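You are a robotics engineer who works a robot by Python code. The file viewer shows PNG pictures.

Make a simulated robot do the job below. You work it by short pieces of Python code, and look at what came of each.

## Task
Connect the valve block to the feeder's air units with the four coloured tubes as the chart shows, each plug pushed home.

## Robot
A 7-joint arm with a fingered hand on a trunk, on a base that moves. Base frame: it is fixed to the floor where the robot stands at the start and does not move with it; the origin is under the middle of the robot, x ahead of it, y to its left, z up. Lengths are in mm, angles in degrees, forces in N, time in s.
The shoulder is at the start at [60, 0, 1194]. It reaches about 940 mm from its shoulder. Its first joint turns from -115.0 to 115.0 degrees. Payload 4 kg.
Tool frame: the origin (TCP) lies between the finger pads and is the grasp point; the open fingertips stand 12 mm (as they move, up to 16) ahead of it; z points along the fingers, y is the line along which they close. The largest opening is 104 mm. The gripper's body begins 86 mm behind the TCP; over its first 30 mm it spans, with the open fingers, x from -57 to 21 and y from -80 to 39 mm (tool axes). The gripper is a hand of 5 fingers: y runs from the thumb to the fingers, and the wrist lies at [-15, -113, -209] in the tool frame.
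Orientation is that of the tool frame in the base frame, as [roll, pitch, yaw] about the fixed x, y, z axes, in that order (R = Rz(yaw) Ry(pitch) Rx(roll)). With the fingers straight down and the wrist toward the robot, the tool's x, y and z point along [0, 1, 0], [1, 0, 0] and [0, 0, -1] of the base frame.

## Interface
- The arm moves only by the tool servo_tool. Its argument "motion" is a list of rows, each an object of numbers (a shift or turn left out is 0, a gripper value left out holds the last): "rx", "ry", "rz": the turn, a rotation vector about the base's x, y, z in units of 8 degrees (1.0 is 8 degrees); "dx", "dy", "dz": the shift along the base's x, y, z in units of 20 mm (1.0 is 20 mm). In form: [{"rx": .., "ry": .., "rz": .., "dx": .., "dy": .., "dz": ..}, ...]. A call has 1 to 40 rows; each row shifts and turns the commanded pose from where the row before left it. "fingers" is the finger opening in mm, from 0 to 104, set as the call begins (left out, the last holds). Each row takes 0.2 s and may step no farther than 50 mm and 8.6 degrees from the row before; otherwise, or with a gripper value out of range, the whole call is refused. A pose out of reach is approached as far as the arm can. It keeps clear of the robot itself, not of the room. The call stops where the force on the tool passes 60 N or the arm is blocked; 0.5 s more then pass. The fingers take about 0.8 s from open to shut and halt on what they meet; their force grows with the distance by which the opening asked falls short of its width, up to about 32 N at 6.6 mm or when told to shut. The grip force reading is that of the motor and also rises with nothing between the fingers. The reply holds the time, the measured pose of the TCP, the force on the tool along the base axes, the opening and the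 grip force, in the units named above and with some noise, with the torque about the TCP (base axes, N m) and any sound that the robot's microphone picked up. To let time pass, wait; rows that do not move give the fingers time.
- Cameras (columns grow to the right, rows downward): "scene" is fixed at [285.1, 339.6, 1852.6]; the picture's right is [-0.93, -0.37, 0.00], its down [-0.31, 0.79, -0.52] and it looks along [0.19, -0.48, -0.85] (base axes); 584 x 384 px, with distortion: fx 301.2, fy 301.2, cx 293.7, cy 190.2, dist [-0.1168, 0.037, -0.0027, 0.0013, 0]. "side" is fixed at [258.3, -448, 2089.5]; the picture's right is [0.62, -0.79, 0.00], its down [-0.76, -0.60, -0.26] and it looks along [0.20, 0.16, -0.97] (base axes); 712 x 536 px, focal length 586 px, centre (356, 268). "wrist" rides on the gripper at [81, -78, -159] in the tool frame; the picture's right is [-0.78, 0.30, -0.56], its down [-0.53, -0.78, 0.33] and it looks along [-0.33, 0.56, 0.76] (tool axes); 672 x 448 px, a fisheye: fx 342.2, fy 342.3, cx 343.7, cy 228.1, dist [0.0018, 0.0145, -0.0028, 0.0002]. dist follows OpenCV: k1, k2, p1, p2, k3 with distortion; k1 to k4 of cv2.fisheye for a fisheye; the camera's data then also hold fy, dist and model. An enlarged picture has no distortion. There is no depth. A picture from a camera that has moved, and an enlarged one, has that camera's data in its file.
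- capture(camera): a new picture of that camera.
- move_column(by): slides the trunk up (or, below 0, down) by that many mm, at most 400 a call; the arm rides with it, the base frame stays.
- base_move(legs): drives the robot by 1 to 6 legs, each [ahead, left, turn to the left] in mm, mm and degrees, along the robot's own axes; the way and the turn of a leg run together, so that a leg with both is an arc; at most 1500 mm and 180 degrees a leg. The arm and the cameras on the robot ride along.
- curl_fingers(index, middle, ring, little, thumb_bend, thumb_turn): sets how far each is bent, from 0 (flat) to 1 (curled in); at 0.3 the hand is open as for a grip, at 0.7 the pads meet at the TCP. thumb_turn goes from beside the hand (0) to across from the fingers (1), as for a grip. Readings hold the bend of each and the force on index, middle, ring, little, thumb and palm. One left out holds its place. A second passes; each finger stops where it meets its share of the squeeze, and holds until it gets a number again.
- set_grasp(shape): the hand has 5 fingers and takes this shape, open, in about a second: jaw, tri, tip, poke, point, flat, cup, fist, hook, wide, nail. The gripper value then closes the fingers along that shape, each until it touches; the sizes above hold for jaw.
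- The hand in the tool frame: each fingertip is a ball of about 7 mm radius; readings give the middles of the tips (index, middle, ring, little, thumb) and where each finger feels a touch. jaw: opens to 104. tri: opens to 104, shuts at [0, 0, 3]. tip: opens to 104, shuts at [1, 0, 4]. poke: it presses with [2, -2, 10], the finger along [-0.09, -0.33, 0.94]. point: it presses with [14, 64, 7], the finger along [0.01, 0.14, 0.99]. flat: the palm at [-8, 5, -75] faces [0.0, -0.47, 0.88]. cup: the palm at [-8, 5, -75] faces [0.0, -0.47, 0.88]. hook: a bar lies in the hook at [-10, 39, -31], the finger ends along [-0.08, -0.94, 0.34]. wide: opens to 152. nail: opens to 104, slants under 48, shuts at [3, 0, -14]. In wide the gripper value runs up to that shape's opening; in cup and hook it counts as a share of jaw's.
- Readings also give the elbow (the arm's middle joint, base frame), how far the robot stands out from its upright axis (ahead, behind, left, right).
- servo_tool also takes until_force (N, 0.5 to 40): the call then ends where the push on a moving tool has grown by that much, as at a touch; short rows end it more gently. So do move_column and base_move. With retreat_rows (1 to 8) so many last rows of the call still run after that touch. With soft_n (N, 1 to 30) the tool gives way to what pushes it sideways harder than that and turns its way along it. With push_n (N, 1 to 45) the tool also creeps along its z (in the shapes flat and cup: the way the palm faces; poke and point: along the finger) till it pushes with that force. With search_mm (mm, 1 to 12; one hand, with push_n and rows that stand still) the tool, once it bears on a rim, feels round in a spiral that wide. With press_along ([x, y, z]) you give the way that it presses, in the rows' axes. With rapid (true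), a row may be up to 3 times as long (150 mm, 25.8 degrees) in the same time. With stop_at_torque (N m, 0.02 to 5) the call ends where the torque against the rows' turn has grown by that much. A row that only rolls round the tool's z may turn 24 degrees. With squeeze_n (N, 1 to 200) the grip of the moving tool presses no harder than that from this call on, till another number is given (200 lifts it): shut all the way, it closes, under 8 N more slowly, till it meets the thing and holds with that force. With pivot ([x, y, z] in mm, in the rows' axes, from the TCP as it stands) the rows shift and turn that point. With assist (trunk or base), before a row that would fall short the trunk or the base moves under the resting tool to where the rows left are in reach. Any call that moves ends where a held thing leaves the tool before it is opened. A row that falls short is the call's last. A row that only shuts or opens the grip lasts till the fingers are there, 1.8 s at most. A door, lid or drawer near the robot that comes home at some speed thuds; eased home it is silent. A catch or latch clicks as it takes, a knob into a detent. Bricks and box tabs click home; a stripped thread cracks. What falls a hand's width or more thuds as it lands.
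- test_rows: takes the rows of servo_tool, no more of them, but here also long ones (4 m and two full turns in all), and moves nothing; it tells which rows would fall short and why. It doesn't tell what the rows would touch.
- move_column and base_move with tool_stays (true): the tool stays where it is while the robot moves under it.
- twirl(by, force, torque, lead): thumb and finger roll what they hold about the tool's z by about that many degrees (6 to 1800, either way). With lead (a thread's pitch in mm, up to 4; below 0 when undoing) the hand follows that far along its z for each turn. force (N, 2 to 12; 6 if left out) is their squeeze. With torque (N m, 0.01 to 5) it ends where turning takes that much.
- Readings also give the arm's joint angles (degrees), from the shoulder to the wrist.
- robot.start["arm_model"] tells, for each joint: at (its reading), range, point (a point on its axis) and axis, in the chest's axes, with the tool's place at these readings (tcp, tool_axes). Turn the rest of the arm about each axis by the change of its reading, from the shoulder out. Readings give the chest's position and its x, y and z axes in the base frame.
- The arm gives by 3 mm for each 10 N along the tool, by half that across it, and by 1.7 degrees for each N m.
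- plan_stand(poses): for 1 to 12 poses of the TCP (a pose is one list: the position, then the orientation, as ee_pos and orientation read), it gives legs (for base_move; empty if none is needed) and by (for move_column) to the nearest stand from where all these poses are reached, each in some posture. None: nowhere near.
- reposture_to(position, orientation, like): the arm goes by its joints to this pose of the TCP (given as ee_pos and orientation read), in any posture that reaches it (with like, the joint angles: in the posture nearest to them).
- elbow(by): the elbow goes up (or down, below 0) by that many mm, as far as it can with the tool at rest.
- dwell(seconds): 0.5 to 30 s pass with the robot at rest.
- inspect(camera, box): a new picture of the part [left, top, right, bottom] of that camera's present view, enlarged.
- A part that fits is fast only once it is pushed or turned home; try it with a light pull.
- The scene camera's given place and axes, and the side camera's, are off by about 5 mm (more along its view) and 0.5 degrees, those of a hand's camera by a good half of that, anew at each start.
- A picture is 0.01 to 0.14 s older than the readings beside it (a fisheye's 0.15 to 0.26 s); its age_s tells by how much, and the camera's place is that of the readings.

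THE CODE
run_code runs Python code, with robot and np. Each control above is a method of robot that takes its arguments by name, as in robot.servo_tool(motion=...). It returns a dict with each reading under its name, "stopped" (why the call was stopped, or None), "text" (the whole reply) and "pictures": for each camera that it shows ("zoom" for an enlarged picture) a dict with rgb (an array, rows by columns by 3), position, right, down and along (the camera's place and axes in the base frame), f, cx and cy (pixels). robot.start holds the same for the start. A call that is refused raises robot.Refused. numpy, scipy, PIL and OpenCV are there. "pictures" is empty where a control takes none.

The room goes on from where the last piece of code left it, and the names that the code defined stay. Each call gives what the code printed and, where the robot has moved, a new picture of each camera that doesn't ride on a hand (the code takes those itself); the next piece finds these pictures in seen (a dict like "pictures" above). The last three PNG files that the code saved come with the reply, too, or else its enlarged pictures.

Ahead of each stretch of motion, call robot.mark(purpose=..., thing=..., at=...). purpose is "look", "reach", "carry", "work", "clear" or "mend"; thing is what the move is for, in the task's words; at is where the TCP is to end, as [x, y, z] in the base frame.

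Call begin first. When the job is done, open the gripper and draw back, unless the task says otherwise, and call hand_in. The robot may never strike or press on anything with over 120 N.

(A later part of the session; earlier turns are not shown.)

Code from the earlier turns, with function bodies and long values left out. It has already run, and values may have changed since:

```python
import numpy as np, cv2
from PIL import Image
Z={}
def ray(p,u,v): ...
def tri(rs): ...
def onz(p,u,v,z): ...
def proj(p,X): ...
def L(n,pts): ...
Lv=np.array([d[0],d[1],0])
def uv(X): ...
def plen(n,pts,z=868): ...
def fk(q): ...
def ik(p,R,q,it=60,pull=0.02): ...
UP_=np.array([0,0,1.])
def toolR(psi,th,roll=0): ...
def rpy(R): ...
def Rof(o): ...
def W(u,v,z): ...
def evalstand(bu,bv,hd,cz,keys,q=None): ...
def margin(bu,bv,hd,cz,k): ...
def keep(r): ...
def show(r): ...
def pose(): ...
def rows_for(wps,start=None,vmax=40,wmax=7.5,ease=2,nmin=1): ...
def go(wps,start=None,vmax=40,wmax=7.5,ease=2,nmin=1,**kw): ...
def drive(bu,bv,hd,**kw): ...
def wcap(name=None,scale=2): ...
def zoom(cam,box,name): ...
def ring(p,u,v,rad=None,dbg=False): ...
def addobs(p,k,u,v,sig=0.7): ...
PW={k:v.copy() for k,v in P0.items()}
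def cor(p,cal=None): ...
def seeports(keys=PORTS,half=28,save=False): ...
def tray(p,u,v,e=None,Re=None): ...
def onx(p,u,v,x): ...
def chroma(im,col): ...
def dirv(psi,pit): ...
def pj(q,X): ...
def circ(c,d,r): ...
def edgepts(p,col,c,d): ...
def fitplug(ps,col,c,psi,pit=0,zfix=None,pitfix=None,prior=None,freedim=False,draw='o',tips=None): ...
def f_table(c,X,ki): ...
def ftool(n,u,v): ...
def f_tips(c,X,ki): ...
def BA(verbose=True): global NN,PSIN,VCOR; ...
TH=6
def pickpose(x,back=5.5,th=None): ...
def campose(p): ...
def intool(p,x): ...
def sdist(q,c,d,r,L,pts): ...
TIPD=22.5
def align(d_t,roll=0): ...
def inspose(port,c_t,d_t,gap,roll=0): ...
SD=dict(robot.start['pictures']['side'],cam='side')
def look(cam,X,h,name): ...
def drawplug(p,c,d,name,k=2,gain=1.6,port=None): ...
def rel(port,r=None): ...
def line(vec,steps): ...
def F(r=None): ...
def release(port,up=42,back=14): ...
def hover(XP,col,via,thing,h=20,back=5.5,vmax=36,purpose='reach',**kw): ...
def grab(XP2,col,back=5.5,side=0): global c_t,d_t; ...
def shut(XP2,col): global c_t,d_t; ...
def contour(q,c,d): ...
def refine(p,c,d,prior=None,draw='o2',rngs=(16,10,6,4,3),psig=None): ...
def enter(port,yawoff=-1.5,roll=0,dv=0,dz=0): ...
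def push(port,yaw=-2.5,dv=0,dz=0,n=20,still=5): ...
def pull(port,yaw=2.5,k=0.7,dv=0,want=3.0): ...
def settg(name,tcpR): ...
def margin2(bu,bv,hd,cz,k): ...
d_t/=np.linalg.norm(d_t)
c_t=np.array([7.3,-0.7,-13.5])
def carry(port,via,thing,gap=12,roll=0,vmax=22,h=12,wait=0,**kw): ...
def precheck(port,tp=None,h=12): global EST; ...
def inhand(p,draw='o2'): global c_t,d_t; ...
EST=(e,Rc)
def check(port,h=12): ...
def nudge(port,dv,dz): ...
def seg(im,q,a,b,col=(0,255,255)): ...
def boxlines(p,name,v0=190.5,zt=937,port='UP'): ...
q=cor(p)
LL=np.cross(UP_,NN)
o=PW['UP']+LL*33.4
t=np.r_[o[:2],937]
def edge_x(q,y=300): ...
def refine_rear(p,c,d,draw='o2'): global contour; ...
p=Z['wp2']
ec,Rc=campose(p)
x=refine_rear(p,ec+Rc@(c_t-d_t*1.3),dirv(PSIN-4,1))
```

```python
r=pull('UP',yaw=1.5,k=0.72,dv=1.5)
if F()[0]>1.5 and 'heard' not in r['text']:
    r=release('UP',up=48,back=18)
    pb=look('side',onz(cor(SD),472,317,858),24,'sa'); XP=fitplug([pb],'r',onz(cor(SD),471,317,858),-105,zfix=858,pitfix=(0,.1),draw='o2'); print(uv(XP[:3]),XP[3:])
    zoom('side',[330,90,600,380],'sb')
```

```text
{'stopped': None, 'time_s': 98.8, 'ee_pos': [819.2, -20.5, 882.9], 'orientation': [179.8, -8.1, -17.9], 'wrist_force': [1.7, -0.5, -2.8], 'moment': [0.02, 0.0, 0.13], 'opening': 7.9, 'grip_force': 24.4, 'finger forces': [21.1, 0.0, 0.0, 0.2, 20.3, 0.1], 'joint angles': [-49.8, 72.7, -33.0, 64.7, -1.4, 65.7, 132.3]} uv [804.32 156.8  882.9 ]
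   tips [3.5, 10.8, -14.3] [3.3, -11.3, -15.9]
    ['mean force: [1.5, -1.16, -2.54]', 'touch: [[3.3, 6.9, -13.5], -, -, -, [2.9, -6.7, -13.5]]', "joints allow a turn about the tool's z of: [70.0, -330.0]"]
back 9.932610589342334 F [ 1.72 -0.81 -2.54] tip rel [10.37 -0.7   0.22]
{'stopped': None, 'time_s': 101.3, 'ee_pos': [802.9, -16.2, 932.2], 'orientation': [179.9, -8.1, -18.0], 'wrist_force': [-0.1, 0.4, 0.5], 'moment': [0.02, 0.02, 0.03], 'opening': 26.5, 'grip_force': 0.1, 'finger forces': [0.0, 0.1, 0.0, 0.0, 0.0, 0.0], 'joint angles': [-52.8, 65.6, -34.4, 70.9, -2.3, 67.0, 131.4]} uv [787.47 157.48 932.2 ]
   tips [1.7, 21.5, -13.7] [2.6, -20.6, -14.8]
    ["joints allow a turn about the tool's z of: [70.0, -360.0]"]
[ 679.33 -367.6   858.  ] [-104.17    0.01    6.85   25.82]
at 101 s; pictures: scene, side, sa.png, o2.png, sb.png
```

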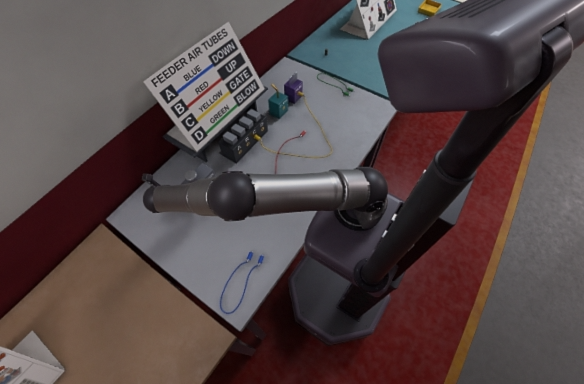

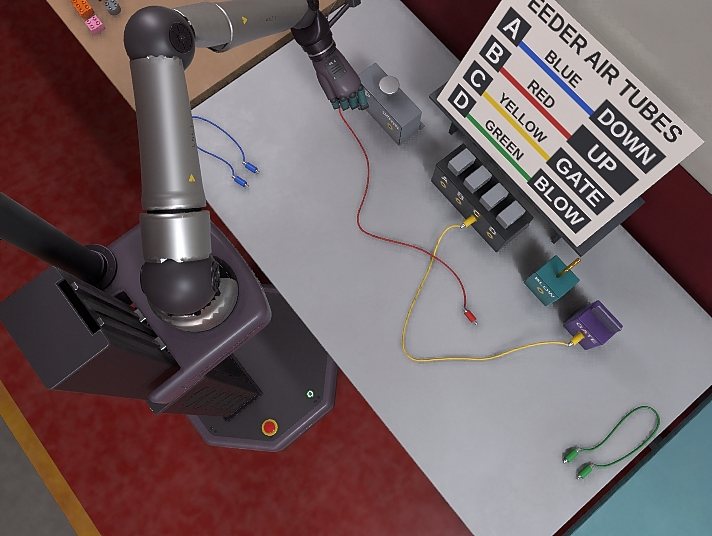

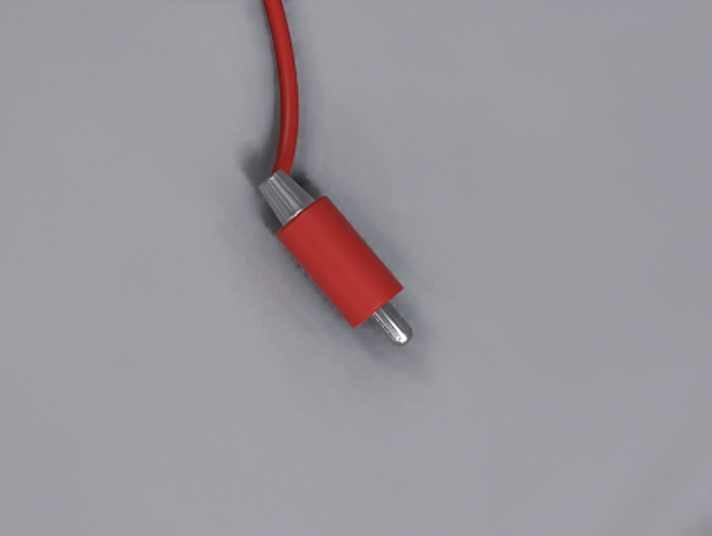

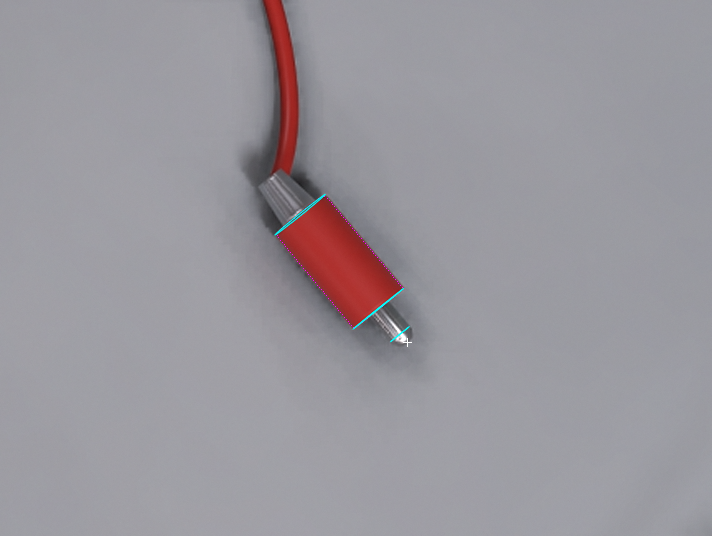

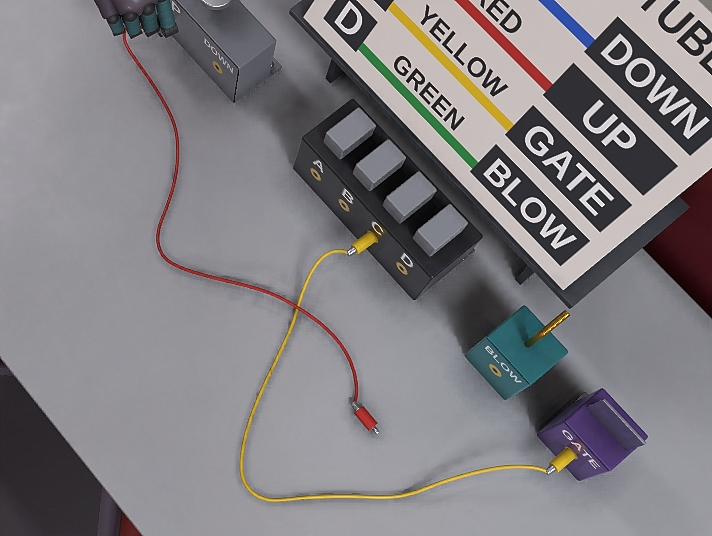

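```python
XP2=hover(XP,'r',[(W(735,60,950),toolR(-28,TH)),(W(690,-250,930),toolR(-88,TH))],'red tube, second plug',back=6)
pa=look('scene',PW['UP']-NN*20,12,'ca'); drawplug(pa,PW['UP']-NN*13,NN,'o2',port=PW['UP'])
pa=look('scene',PW['C']-NN*20,12,'ca'); drawplug(pa,PW['C']-NN*13,NN,'o3',port=PW['C']); Image.open('o1.png').save('o1.png'); Image.open('o2.png').save('o2.png')
```

```text
{'stopped': None, 'time_s': 105.8, 'ee_pos': [583.2, -501.7, 863.7], 'orientation': [-180.0, -6.3, -104.0], 'wrist_force': [0.0, 0.1, -0.5], 'moment': [0.01, 0.0, 0.01], 'opening': 26.5, 'grip_force': 0.1, 'finger forces': [0.1, 0.1, 0.0, 0.0, 0.0, 0.1], 'joint angles': [7.8, 79.2, -44.2, 62.5, 21.4, 79.4, 141.4]} uv [ 677.74 -364.    863.7 ]
   tips [1.7, 21.5, -13.7] [2.6, -20.6, -14.8]
    ["joints allow a turn about the tool's z of: [50.0, -360.0]"]
plug [ 680.83 -369.29  857.95] [-104.2    -0.01    6.82   25.73] (array([ 3.4 , -1.47,  6.72]), array([0.99, 0.  , 0.11]), (np.float64(0.2), np.float64(6.4)))
at 106 s; pictures: scene, side, o3.png, o1.png, o2.png
```

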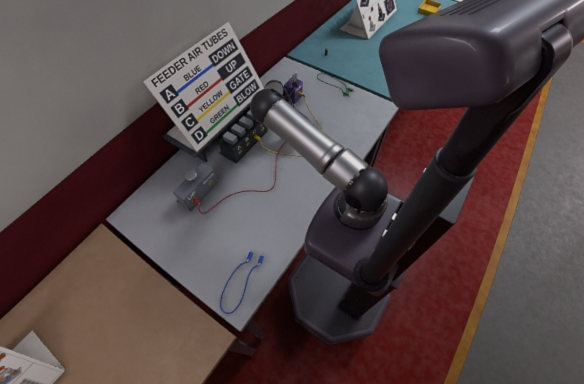

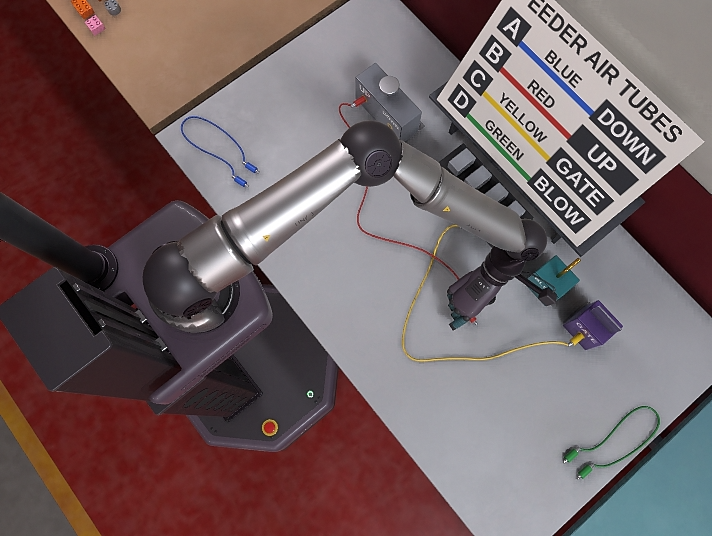

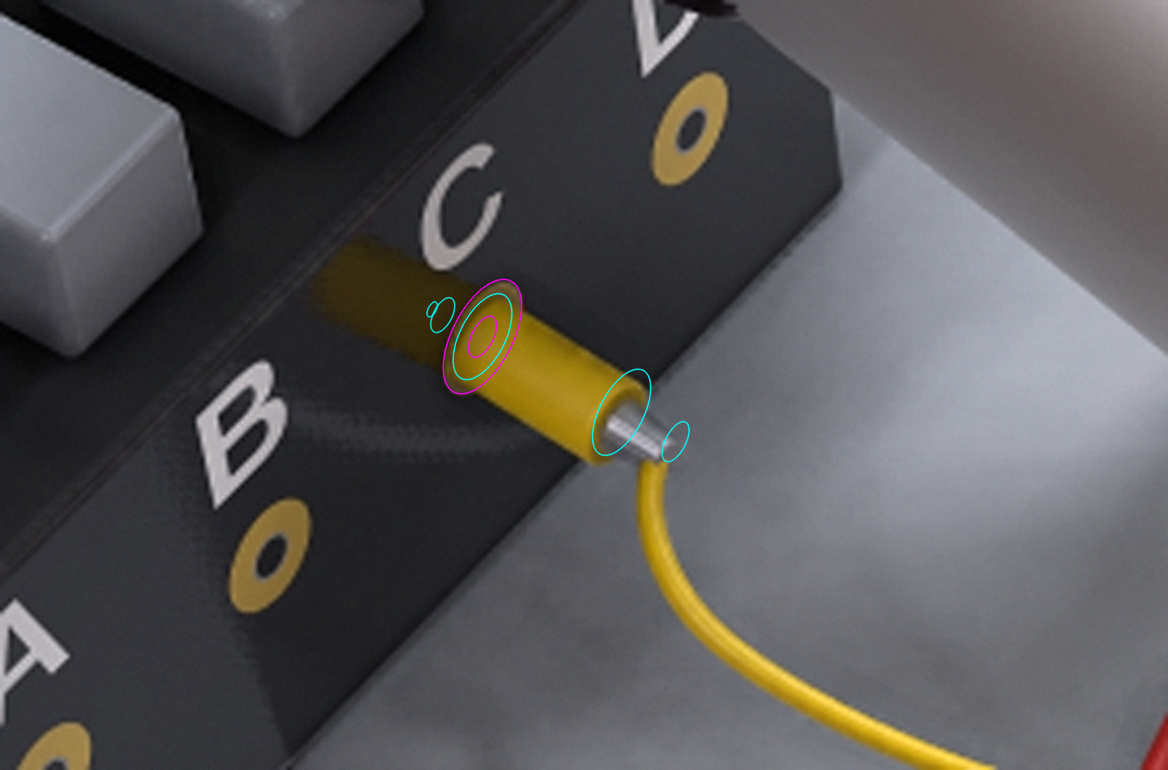

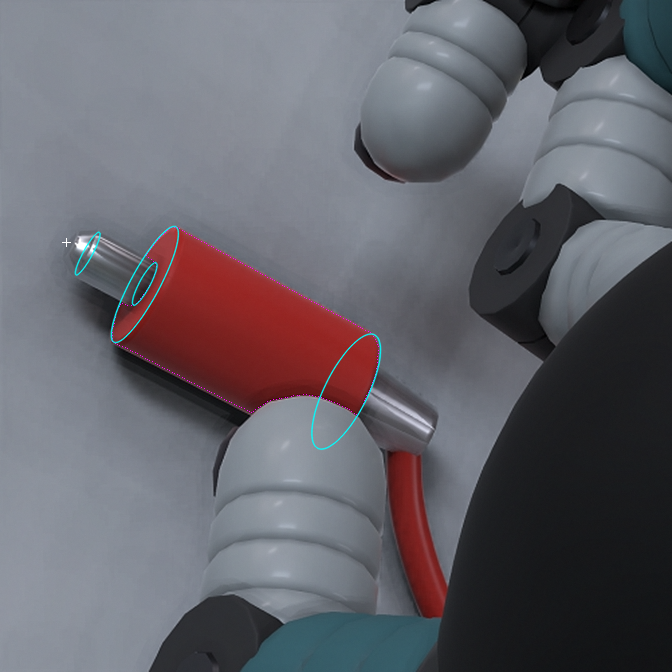

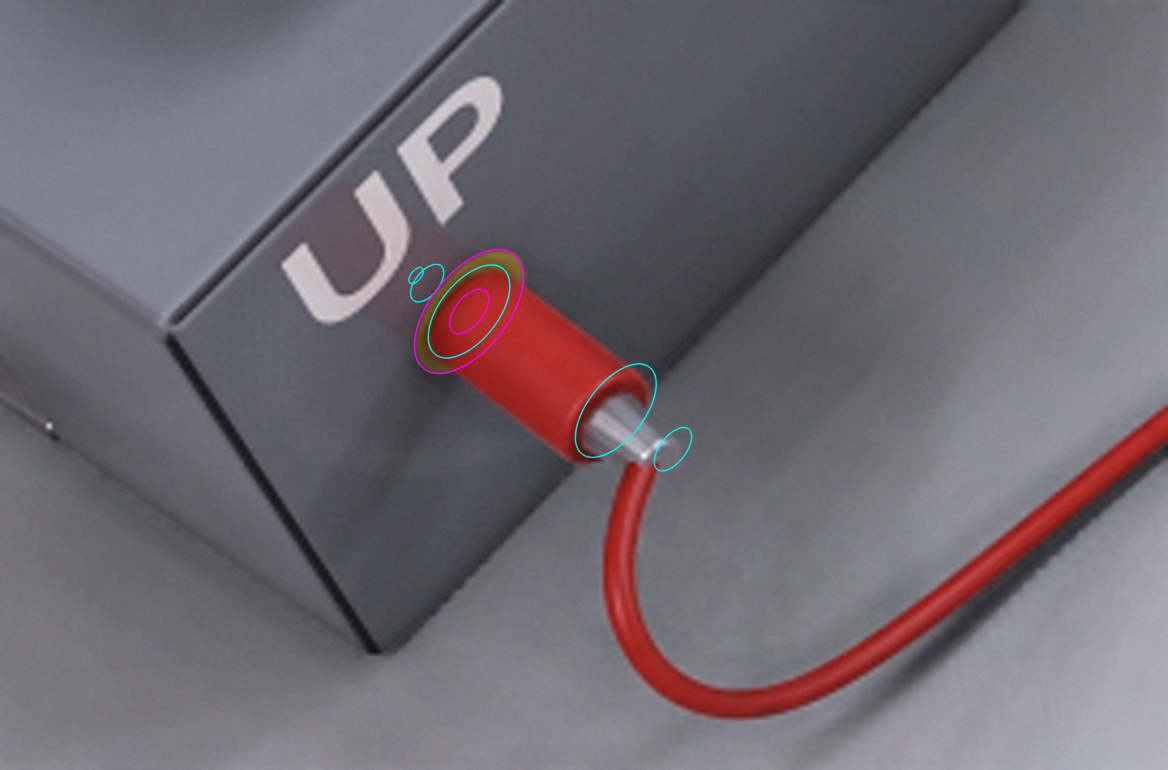

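```python
def relook(XP,col):
    p=zoom('wrist',[280,235,400,355],'wp'); x=fitplug([p],col,XP[:3],XP[3],zfix=858,pitfix=(0,.1),draw=None); print('plug',uv(x[:3]),x[3:],intool(p,x),campose(p)[0],p['age_s']); return x
XP2=relook(XP2,'r')
def shut(XP2,col):
    global c_t,d_t
    r=keep(robot.servo_tool(motion=[dict(dz=0)],fingers=0,squeeze_n=5,push_n=3)); show(r)
    p=zoom('wrist',[295,225,405,335],'wg'); ec,Rc=campose(p)
    x=fitplug([p],col,ec+Rc@np.array([8,-0.8,-13.5]),XP2[3],pitfix=(0,0.1),prior=(ec+Rc@np.array([3,-0.8,-13.9]),1.0),draw=None)
    c_t,d_t,a=intool(p,x); print('by colour',c_t,a,'ec z',ec[2]); inhand(p); return True
ok=grab(XP2,'r',back=6)
```

```text
plug [ 680.83 -369.29  857.95] [-104.2    -0.01    6.82   25.72] (array([ 3.4 , -1.47,  6.72]), array([0.99, 0.  , 0.11]), (np.float64(0.2), np.float64(6.4))) [ 584.64 -503.18  864.25] 0.179
{'stopped': "stopped in row 7: the force on the tool changed by as much as was asked; the commanded pose now lies on the row's line, as far along as the tool got", 'time_s': 108.0, 'ee_pos': [586.1, -498.3, 843.7], 'orientation': [-179.9, -5.5, -104.1], 'wrist_force': [-0.1, -0.5, 1.5], 'moment': [0.01, -0.02, -0.01], 'opening': 26.6, 'grip_force': 0.2, 'finger forces': [0.0, 0.0, 0.0, 0.0, 1.4, 0.0], 'joint angles': [8.5, 81.4, -43.1, 60.9, 22.2, 78.6, 142.0]} uv [ 679.84 -360.05  843.7 ]
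   tips [1.9, 20.0, -13.8] [1.9, -21.1, -14.7]
    ['touch: [-, -, -, -, [-2.1, -20.2, -7.3]]', "joints allow a turn about the tool's z of: [50.0, -360.0]", "stopped in row 7: the force on the tool changed by as much as was asked; the commanded pose now lies on the row's line, as far along as the tool got"]
{'stopped': None, 'time_s': 109.7, 'ee_pos': [586.4, -497.8, 843.2], 'orientation': [-179.9, -5.5, -104.1], 'wrist_force': [1.1, 0.9, 1.5], 'moment': [0.01, 0.02, 0.0], 'opening': 9.3, 'grip_force': 5.0, 'finger forces': [6.9, 0.1, 0.0, 0.0, 5.2, 0.0], 'joint angles': [8.5, 81.5, -43.1, 60.8, 22.2, 78.7, 142.1]} uv [ 680.02 -359.5   843.2 ]
   tips [4.5, 11.1, -13.7] [2.9, -14.5, -14.9]
    ['touch: [[3.8, 6.4, -11.5], -, -, -, [3.4, -8.5, -15.0]]', "joints allow a turn about the tool's z of: [50.0, -360.0]"]
by colour [  9.39  -1.07 -14.01] (np.float64(-2.1), np.float64(5.7)) ec z 843.3632560108878
in hand [  9.19  -1.03 -13.67] (np.float64(-1.9), np.float64(5.9)) raw pinch depth -16.4 used -14.3
at 110 s; pictures: scene, side, wp.png, wg.png, o2.png
```

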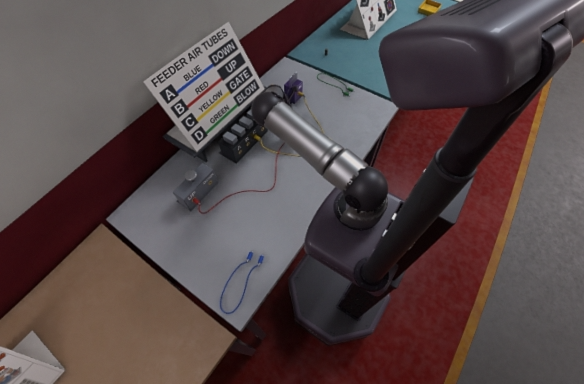

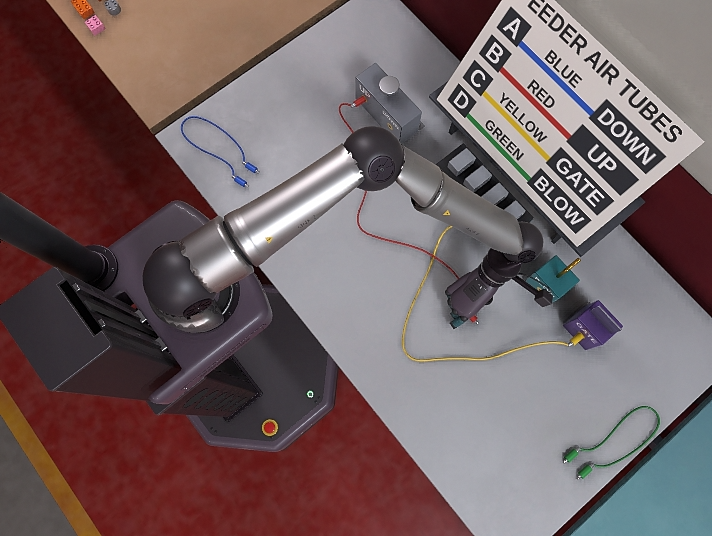

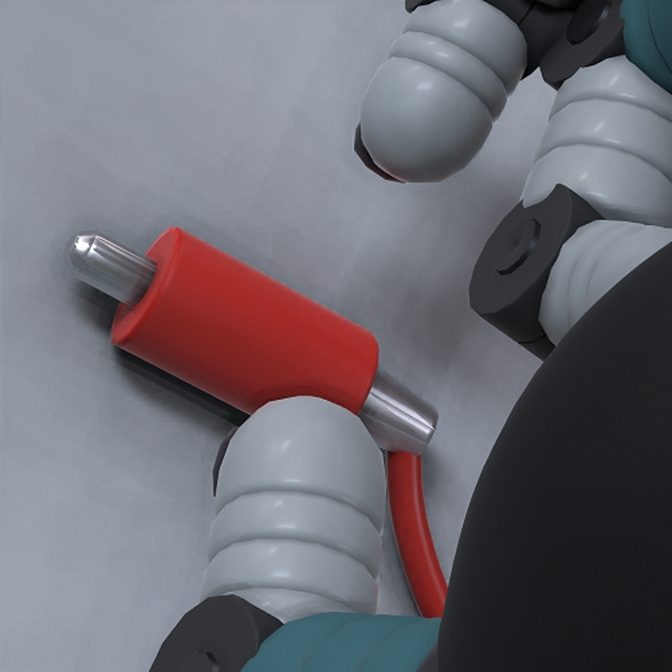

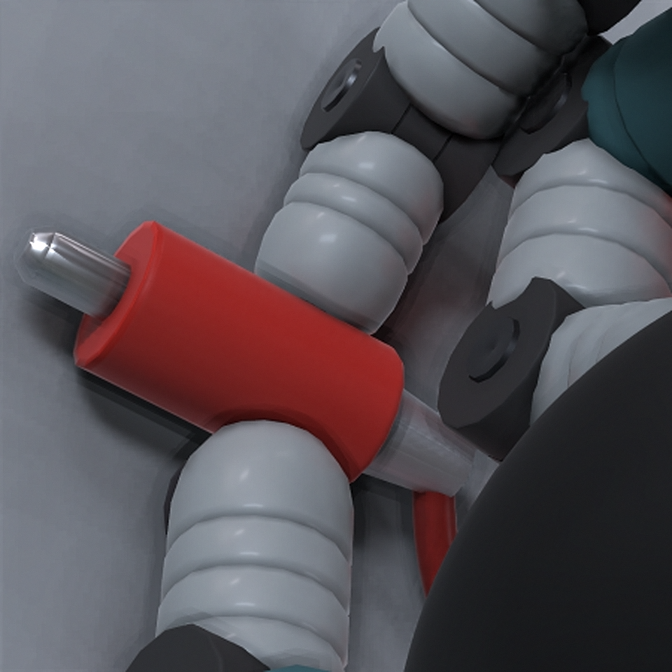

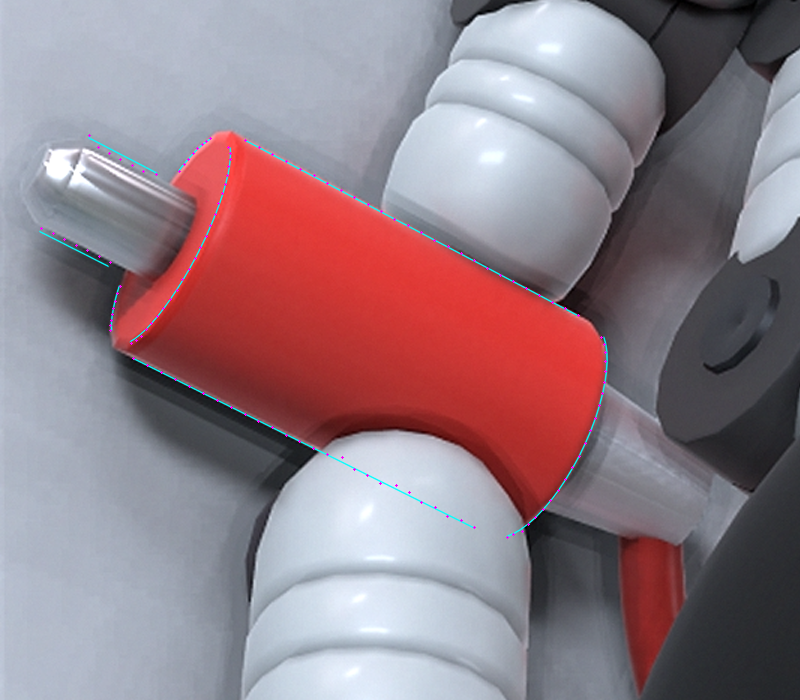

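```python
def precheck(port,tp=None,h=12):
    global EST
    p=zoom('wrist',[295,225,405,335],'wp'); inhand(p); ec,Rc=campose(p); es=[ec,pose()[0]]; e=np.mean(es+es+([tp] if tp is not None else []),0); EST=(e,Rc)
    for x in es+[tp,e]: print('  tip rel',uv(x+Rc@(c_t+d_t*TIPD)-PW[port]))
    dw=Rc@d_t; print('  heading err',np.degrees(np.arctan2(dw[1],dw[0]))-PSIN,'pitch',np.degrees(np.arcsin(dw[2])))
    pa=look('scene',PW[port]-NN*20,h,'ca'); Image.open('o2.png').save('o2.png'); drawplug(pa,e+Rc@c_t,dw,'o1',port=PW[port])
r=carry('B',[(W(688,-290,915),toolR(-80,TH)),(W(730,-172,912),toolR(-26,TH))],'red tube, second plug to B',vmax=28,gap=14)
```

```text
16 rows
{'stopped': None, 'time_s': 113.7, 'ee_pos': [720.2, -325.1, 879.2], 'orientation': [179.9, -5.6, -15.0], 'wrist_force': [-0.6, 0.1, -0.6], 'moment': [-0.02, 0.0, 0.01], 'opening': 8.9, 'grip_force': 4.7, 'finger forces': [5.5, 0.0, 0.0, 0.1, 5.4, 0.1], 'joint angles': [-27.8, 65.0, -39.7, 94.7, -4.1, 28.8, 105.9]} uv [ 773.39 -161.99  879.2 ]
   tips [3.8, 9.2, -13.7] [2.9, -14.5, -14.9]
    ['touch: [[3.4, 5.8, -13.3], -, -, -, [3.5, -7.9, -15.1]]', "joints allow a turn about the tool's z of: [120.0, -360.0]"]
in hand [  8.66  -0.63 -13.17] (np.float64(-1.4), np.float64(5.9)) raw pinch depth -15.7 used -13.8
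  tip rel [-16.21   1.02  -3.12]
  tip rel [-17.02   2.05  -2.35]
  tip rel [-14.44  -0.68  -0.67]
  tip rel [-16.18   1.09  -2.32]
  heading err -0.7614014192175116 pitch -0.24051300728676725
at 114 s; pictures: scene, side, ca.png, o2.png, o1.png
```

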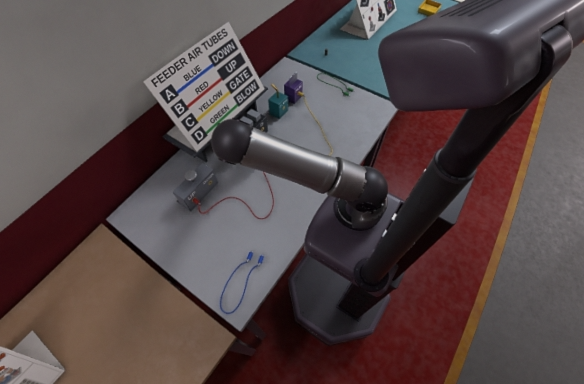

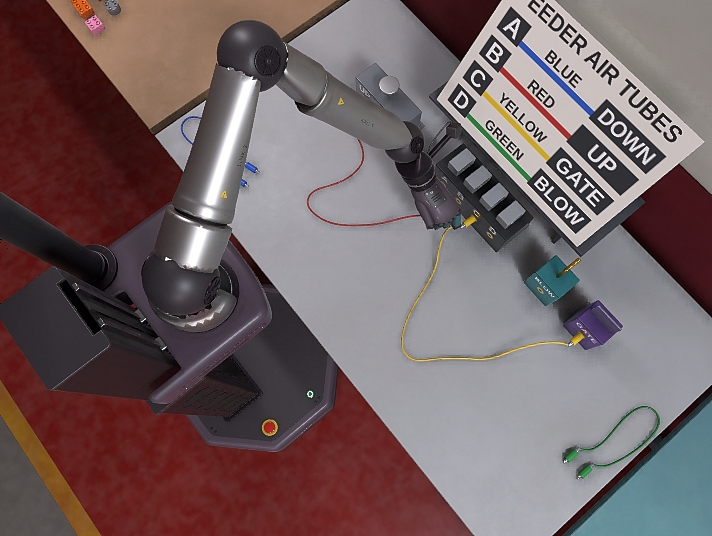

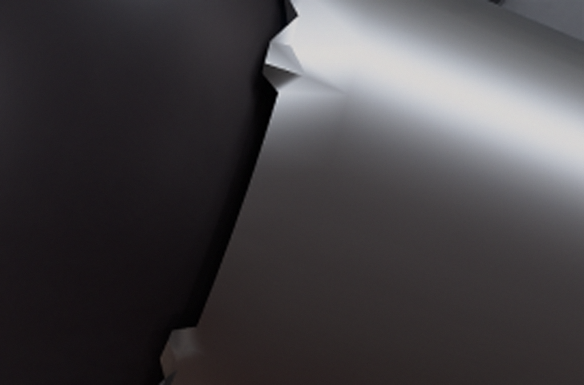

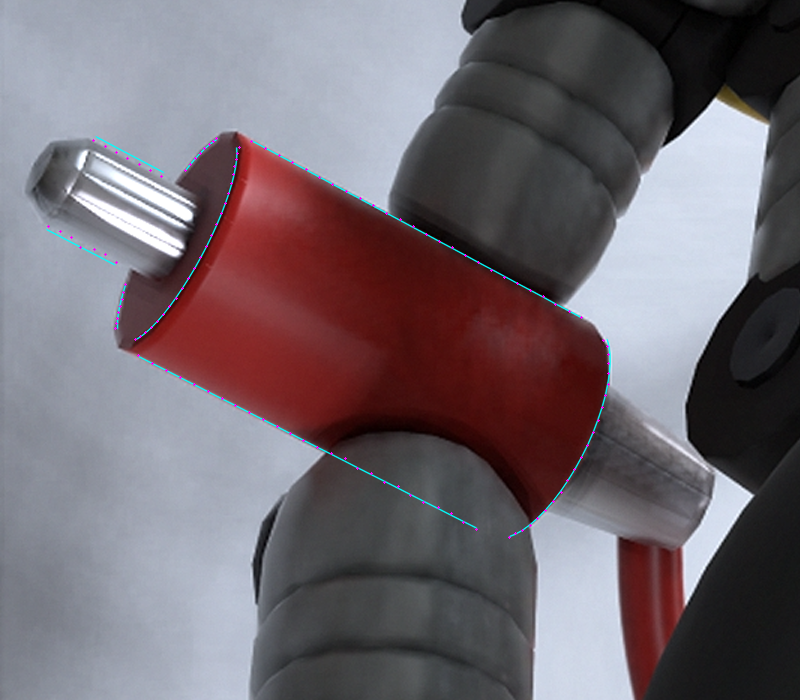

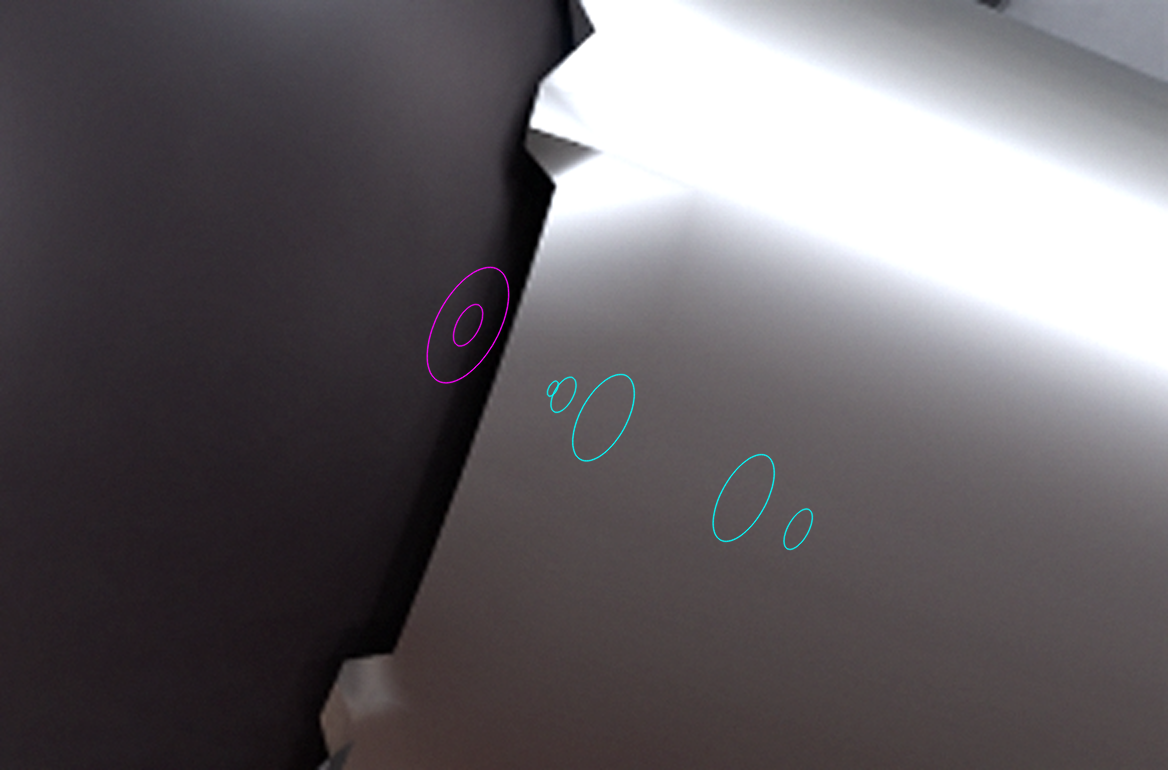

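```python
def check(port,h=12,scene=True):
    p=zoom('wrist',[275,215,405,345],'wp'); ec,Rc=campose(p); e=(ec+pose()[0])/2
    print('tip rel (cam)',uv(ec+Rc@(c_t+d_t*TIPD)-PW[port]))
    q=cor(p); LL=np.cross(UP_,NN); t=np.r_[PW[port][:2],937]
    drawplug(p,ec+Rc@c_t,Rc@d_t,'o2',k=1); im=np.array(Image.open('o2.png')); seg(im,q,t+LL*30,t-LL*60,(255,0,255)); 
    pa=look('scene',PW[port]-NN*20,h,'ca'); drawplug(pa,PW[port]-NN*13,NN,'o1',port=PW[port]); Image.fromarray(im).save('o2.png')
r=enter('B',dz=-0.6)
```

```text
{'stopped': "stopped in row 9: the force on the tool changed by as much as was asked; the commanded pose now lies on the row's line, as far along as the tool got", 'time_s': 116.0, 'ee_pos': [738.0, -333.1, 879.6], 'orientation': [179.7, -6.2, -15.6], 'wrist_force': [-0.8, -0.1, -0.2], 'moment': [0.0, 0.0, 0.0], 'opening': 8.9, 'grip_force': 5.0, 'finger forces': [5.6, 0.1, 0.1, 0.0, 5.4, 0.0], 'joint angles': [-26.7, 66.2, -39.8, 91.0, -3.5, 30.8, 106.0]} uv [ 792.5  -165.96  879.6 ]
   tips [2.5, 10.4, -14.3] [1.5, -13.4, -15.2]
    ['touch: [[3.6, 6.2, -13.6], -, -, -, [2.1, -8.2, -14.8]]', "joints allow a turn about the tool's z of: [120.0, -360.0]", "stopped in row 9: the force on the tool changed by as much as was asked; the commanded pose now lies on the row's line, as far along as the tool got"]
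tip rel [ 1.96 -2.17 -1.68] F [-0.76 -0.27 -0.2 ]
tip rel (cam) [ 1.35 -1.16 -1.11]
at 116 s; pictures: scene, side, ca.png, o1.png, o2.png
```

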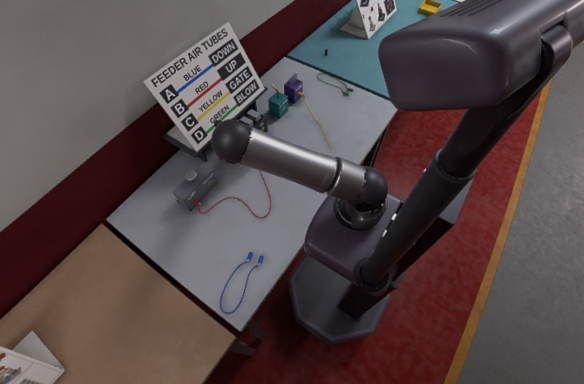

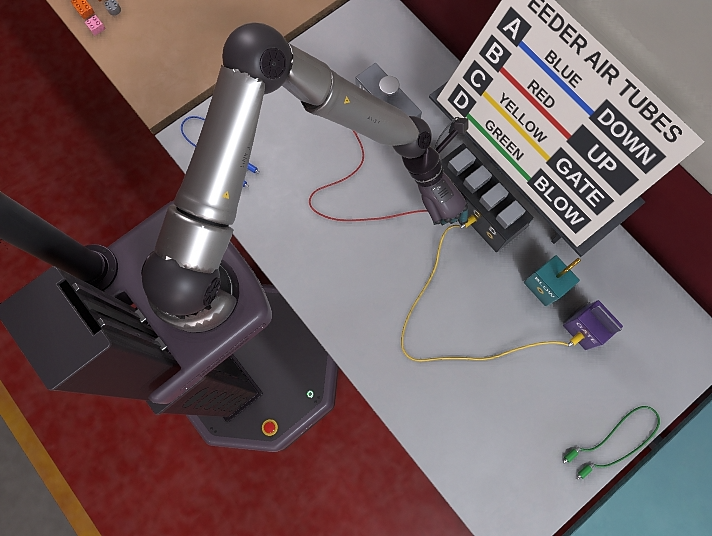

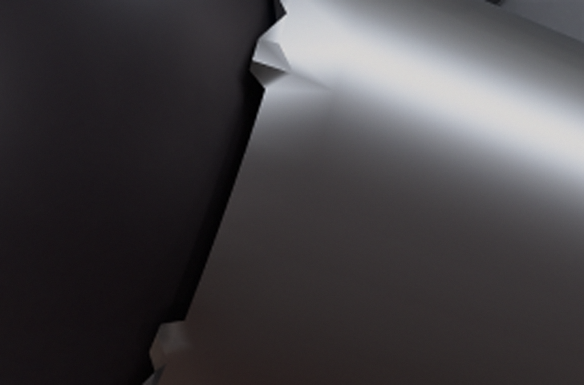

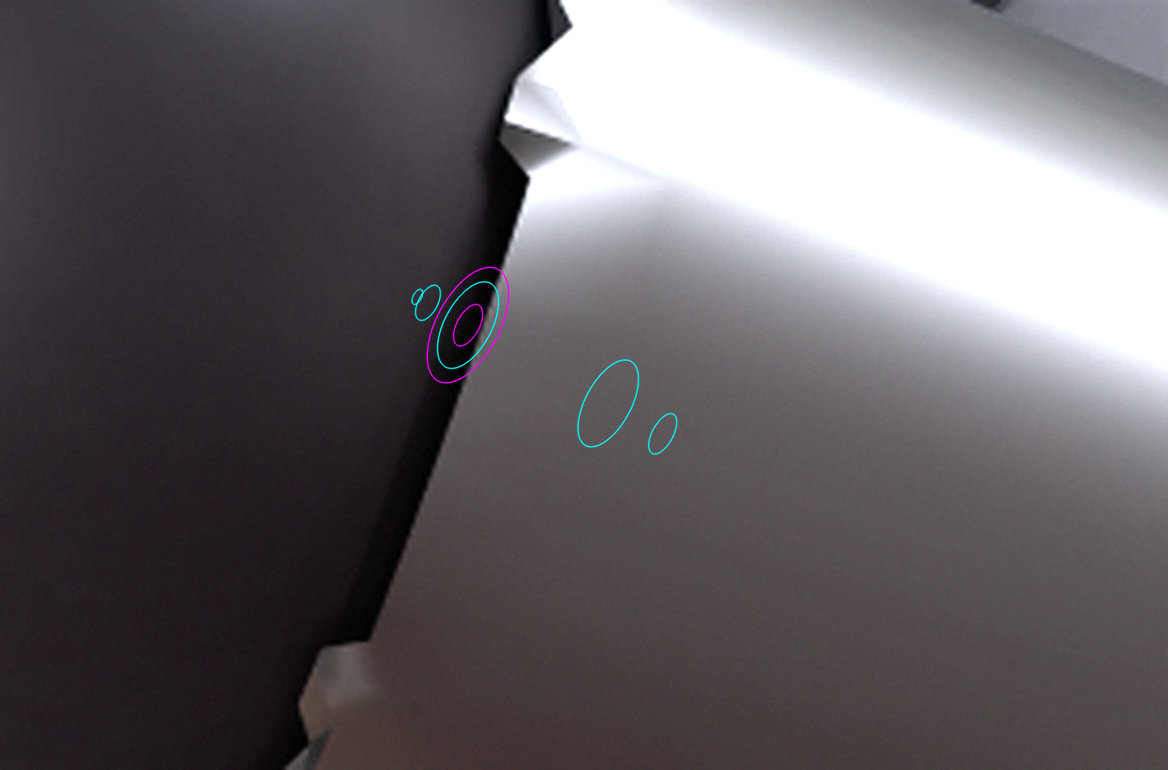

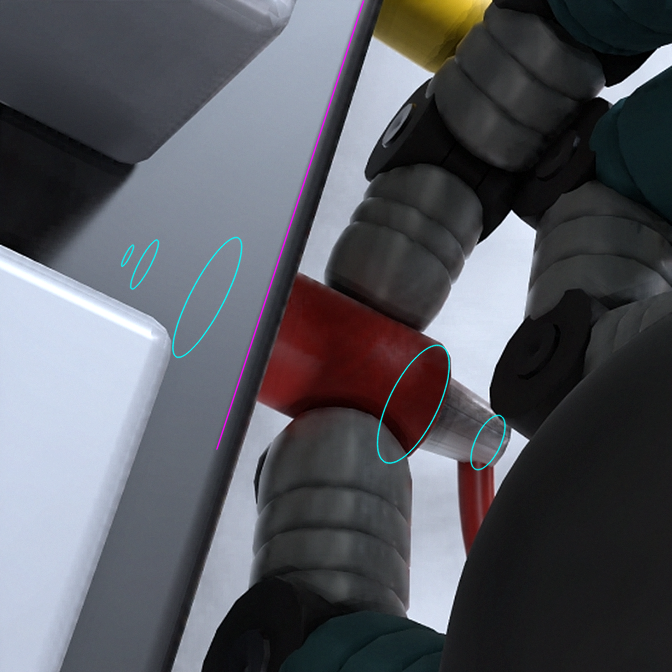

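```python
r=push('B',yaw=-3,dv=1.0,dz=0.0)
if 'snap' in r['text']: r=pull('B',yaw=3,k=0.66,dv=-0.8)
```

```text
{'stopped': None, 'time_s': 117.8, 'ee_pos': [746.5, -334.9, 879.6], 'orientation': [179.6, -5.7, -18.9], 'wrist_force': [-16.7, 2.0, -1.7], 'moment': [-0.02, -0.27, -0.07], 'opening': 8.4, 'grip_force': 25.2, 'finger forces': [21.6, 0.1, 0.1, 0.1, 19.0, 0.0], 'joint angles': [-25.8, 67.8, -39.7, 86.4, -2.3, 36.1, 107.2]} uv [ 801.19 -165.88  879.6 ]
   tips [4.0, 10.1, -15.6] [-0.6, -11.7, -15.9]
    ['mean force: [-12.83, 1.19, -0.67]', 'touch: [[3.1, 6.0, -15.3], -, -, -, [1.5, -7.5, -16.5]]', "joints allow a turn about the tool's z of: [110.0, -360.0]", 'heard: snap']
tip rel [10.7  -3.8  -1.94] F [-12.78  -1.61  -0.67]
tip rel (cam) [11.67 -1.6  -0.4 ]
{'stopped': None, 'time_s': 119.1, 'ee_pos': [744.3, -333.7, 880.4], 'orientation': [179.5, -5.9, -16.0], 'wrist_force': [-3.4, -2.3, -3.1], 'moment': [0.01, -0.06, -0.01], 'opening': 8.3, 'grip_force': 25.1, 'finger forces': [23.3, 0.0, 0.1, 0.0, 20.1, 0.1], 'joint angles': [-26.4, 66.8, -39.7, 89.0, -3.1, 32.7, 105.8]} uv [ 798.78 -165.19  880.4 ]
   tips [4.0, 10.0, -13.5] [2.5, -11.9, -15.2]
    ['mean force: [-4.34, -2.35, -2.76]', 'touch: [[3.0, 6.3, -14.7], -, -, -, [3.4, -8.6, -15.5]]', "joints allow a turn about the tool's z of: [110.0, -360.0]"]
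back 10.417727677704226 F [-3.73 -3.23 -2.76] tip rel [ 8.31 -1.57 -1.04]
at 119 s; pictures: scene, side, ca.png, o1.png, o2.png
```

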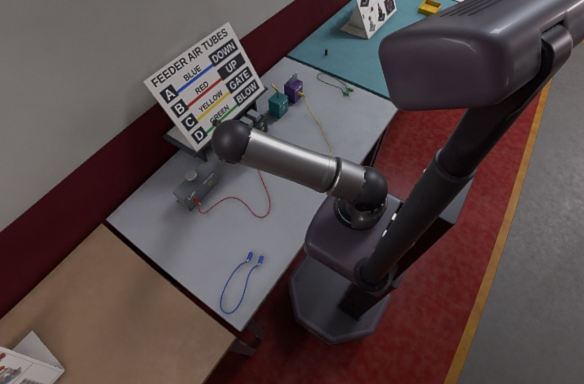

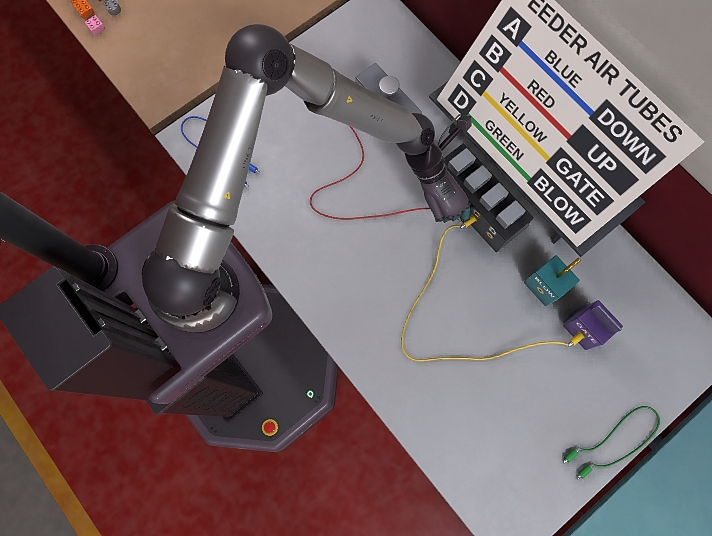

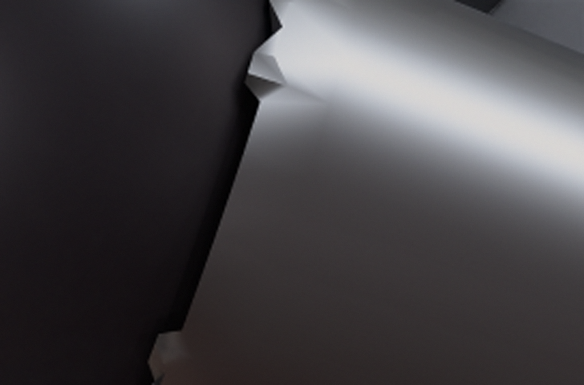

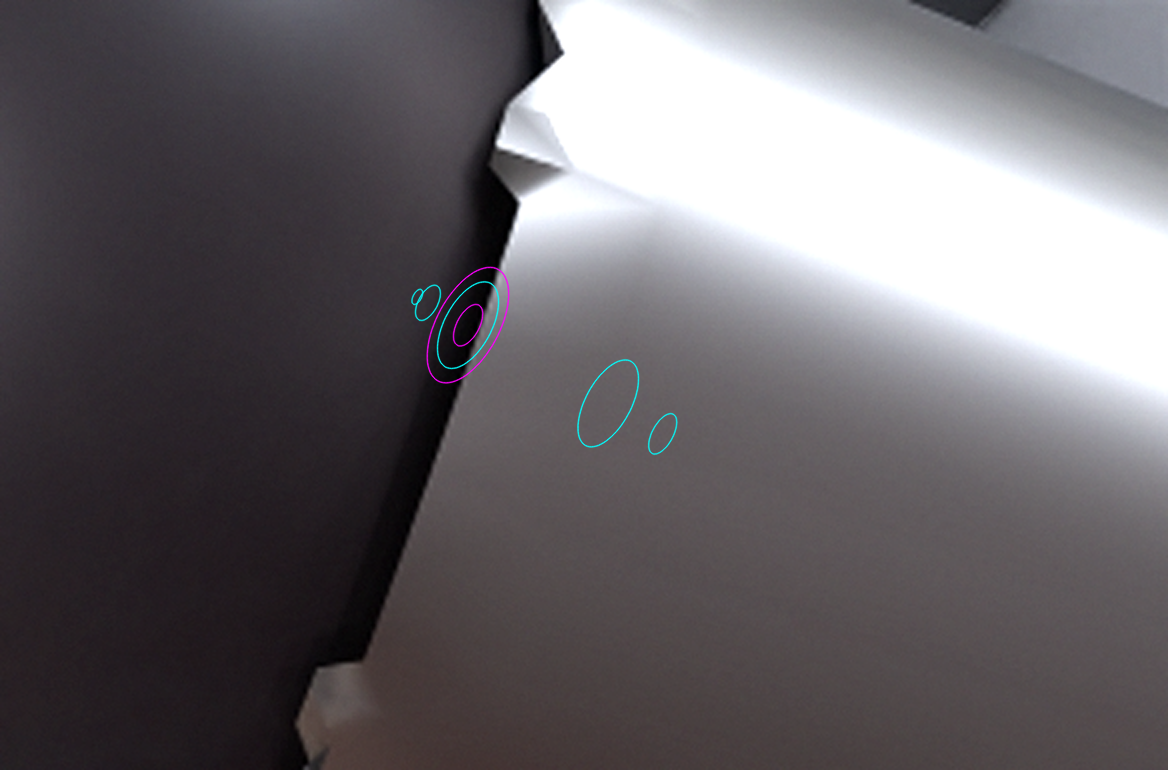

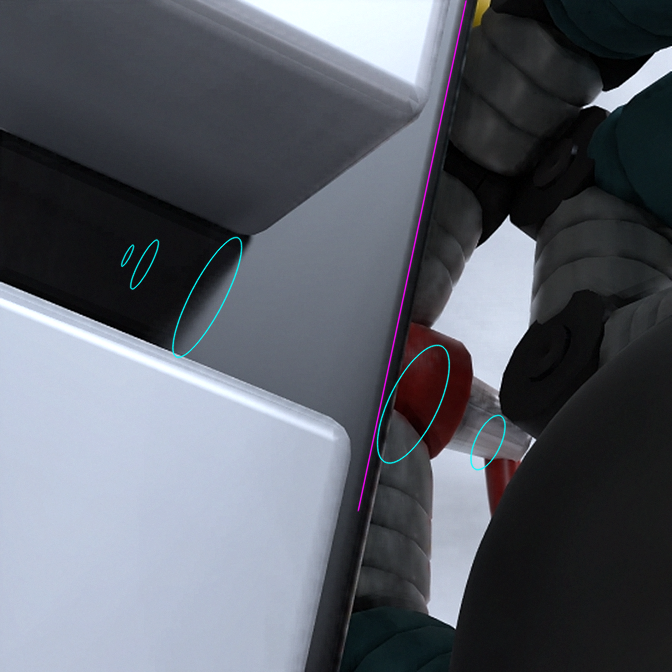

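```python
r=keep(robot.servo_tool(motion=line(-NN*5.5-Lv*1.8-UP_*1.3,[1,1])+[dict(dz=0)]*2)); show(r); print('F',F(),rel('B'))
def release(port,up=42,back=14,op=26):
    e,Re=pose(); robot.mark(purpose='clear',thing='plug seated in '+port,at=[float(v) for v in e+UP_*up-NN*back])
    rows=[dict(dz=0)]*2+rows_for([(e+UP_*18-NN*2,Re),(e+UP_*up-NN*back,Re)],vmax=16,ease=1)
    r=keep(robot.servo_tool(motion=rows,fingers=op)); show(r); return r
if F()[0]>1.0 and 'heard' not in r['text']:
    r=release('B',up=48,back=18,op=21)
```

```text
{'stopped': None, 'time_s': 120.0, 'ee_pos': [742.6, -332.6, 879.8], 'orientation': [179.7, -6.1, -15.6], 'wrist_force': [6.2, -2.1, 0.4], 'moment': [0.03, 0.1, 0.05], 'opening': 7.9, 'grip_force': 24.6, 'finger forces': [22.5, 0.0, 0.1, 0.0, 23.0, 0.0], 'joint angles': [-26.6, 66.5, -39.8, 89.9, -3.2, 31.6, 105.6]} uv [ 796.88 -164.48  879.8 ]
   tips [3.9, 8.6, -15.2] [4.8, -12.8, -15.9]
    ['mean force: [4.85, -1.55, -0.76]', 'touch: [[4.3, 5.7, -15.3], -, -, -, [4.1, -8.0, -15.6]]', "joints allow a turn about the tool's z of: [120.0, -360.0]"]
F [ 5.07 -0.47 -0.76] [ 6.37 -0.69 -1.53]
{'stopped': None, 'time_s': 123.4, 'ee_pos': [721.5, -327.6, 927.8], 'orientation': [179.7, -6.2, -15.5], 'wrist_force': [-0.3, 0.5, -0.5], 'moment': [0.01, -0.02, 0.01], 'opening': 21.2, 'grip_force': 0.0, 'finger forces': [0.1, 0.0, 0.1, 0.0, 0.1, 0.0], 'joint angles': [-29.4, 59.1, -42.4, 96.3, -4.5, 32.4, 103.4]} uv [ 775.2  -164.15  927.8 ]
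   tips [1.9, 18.7, -14.2] [3.3, -18.5, -14.7]
    ["joints allow a turn about the tool's z of: [120.0, -360.0]"]
at 123 s; pictures: scene, side
```

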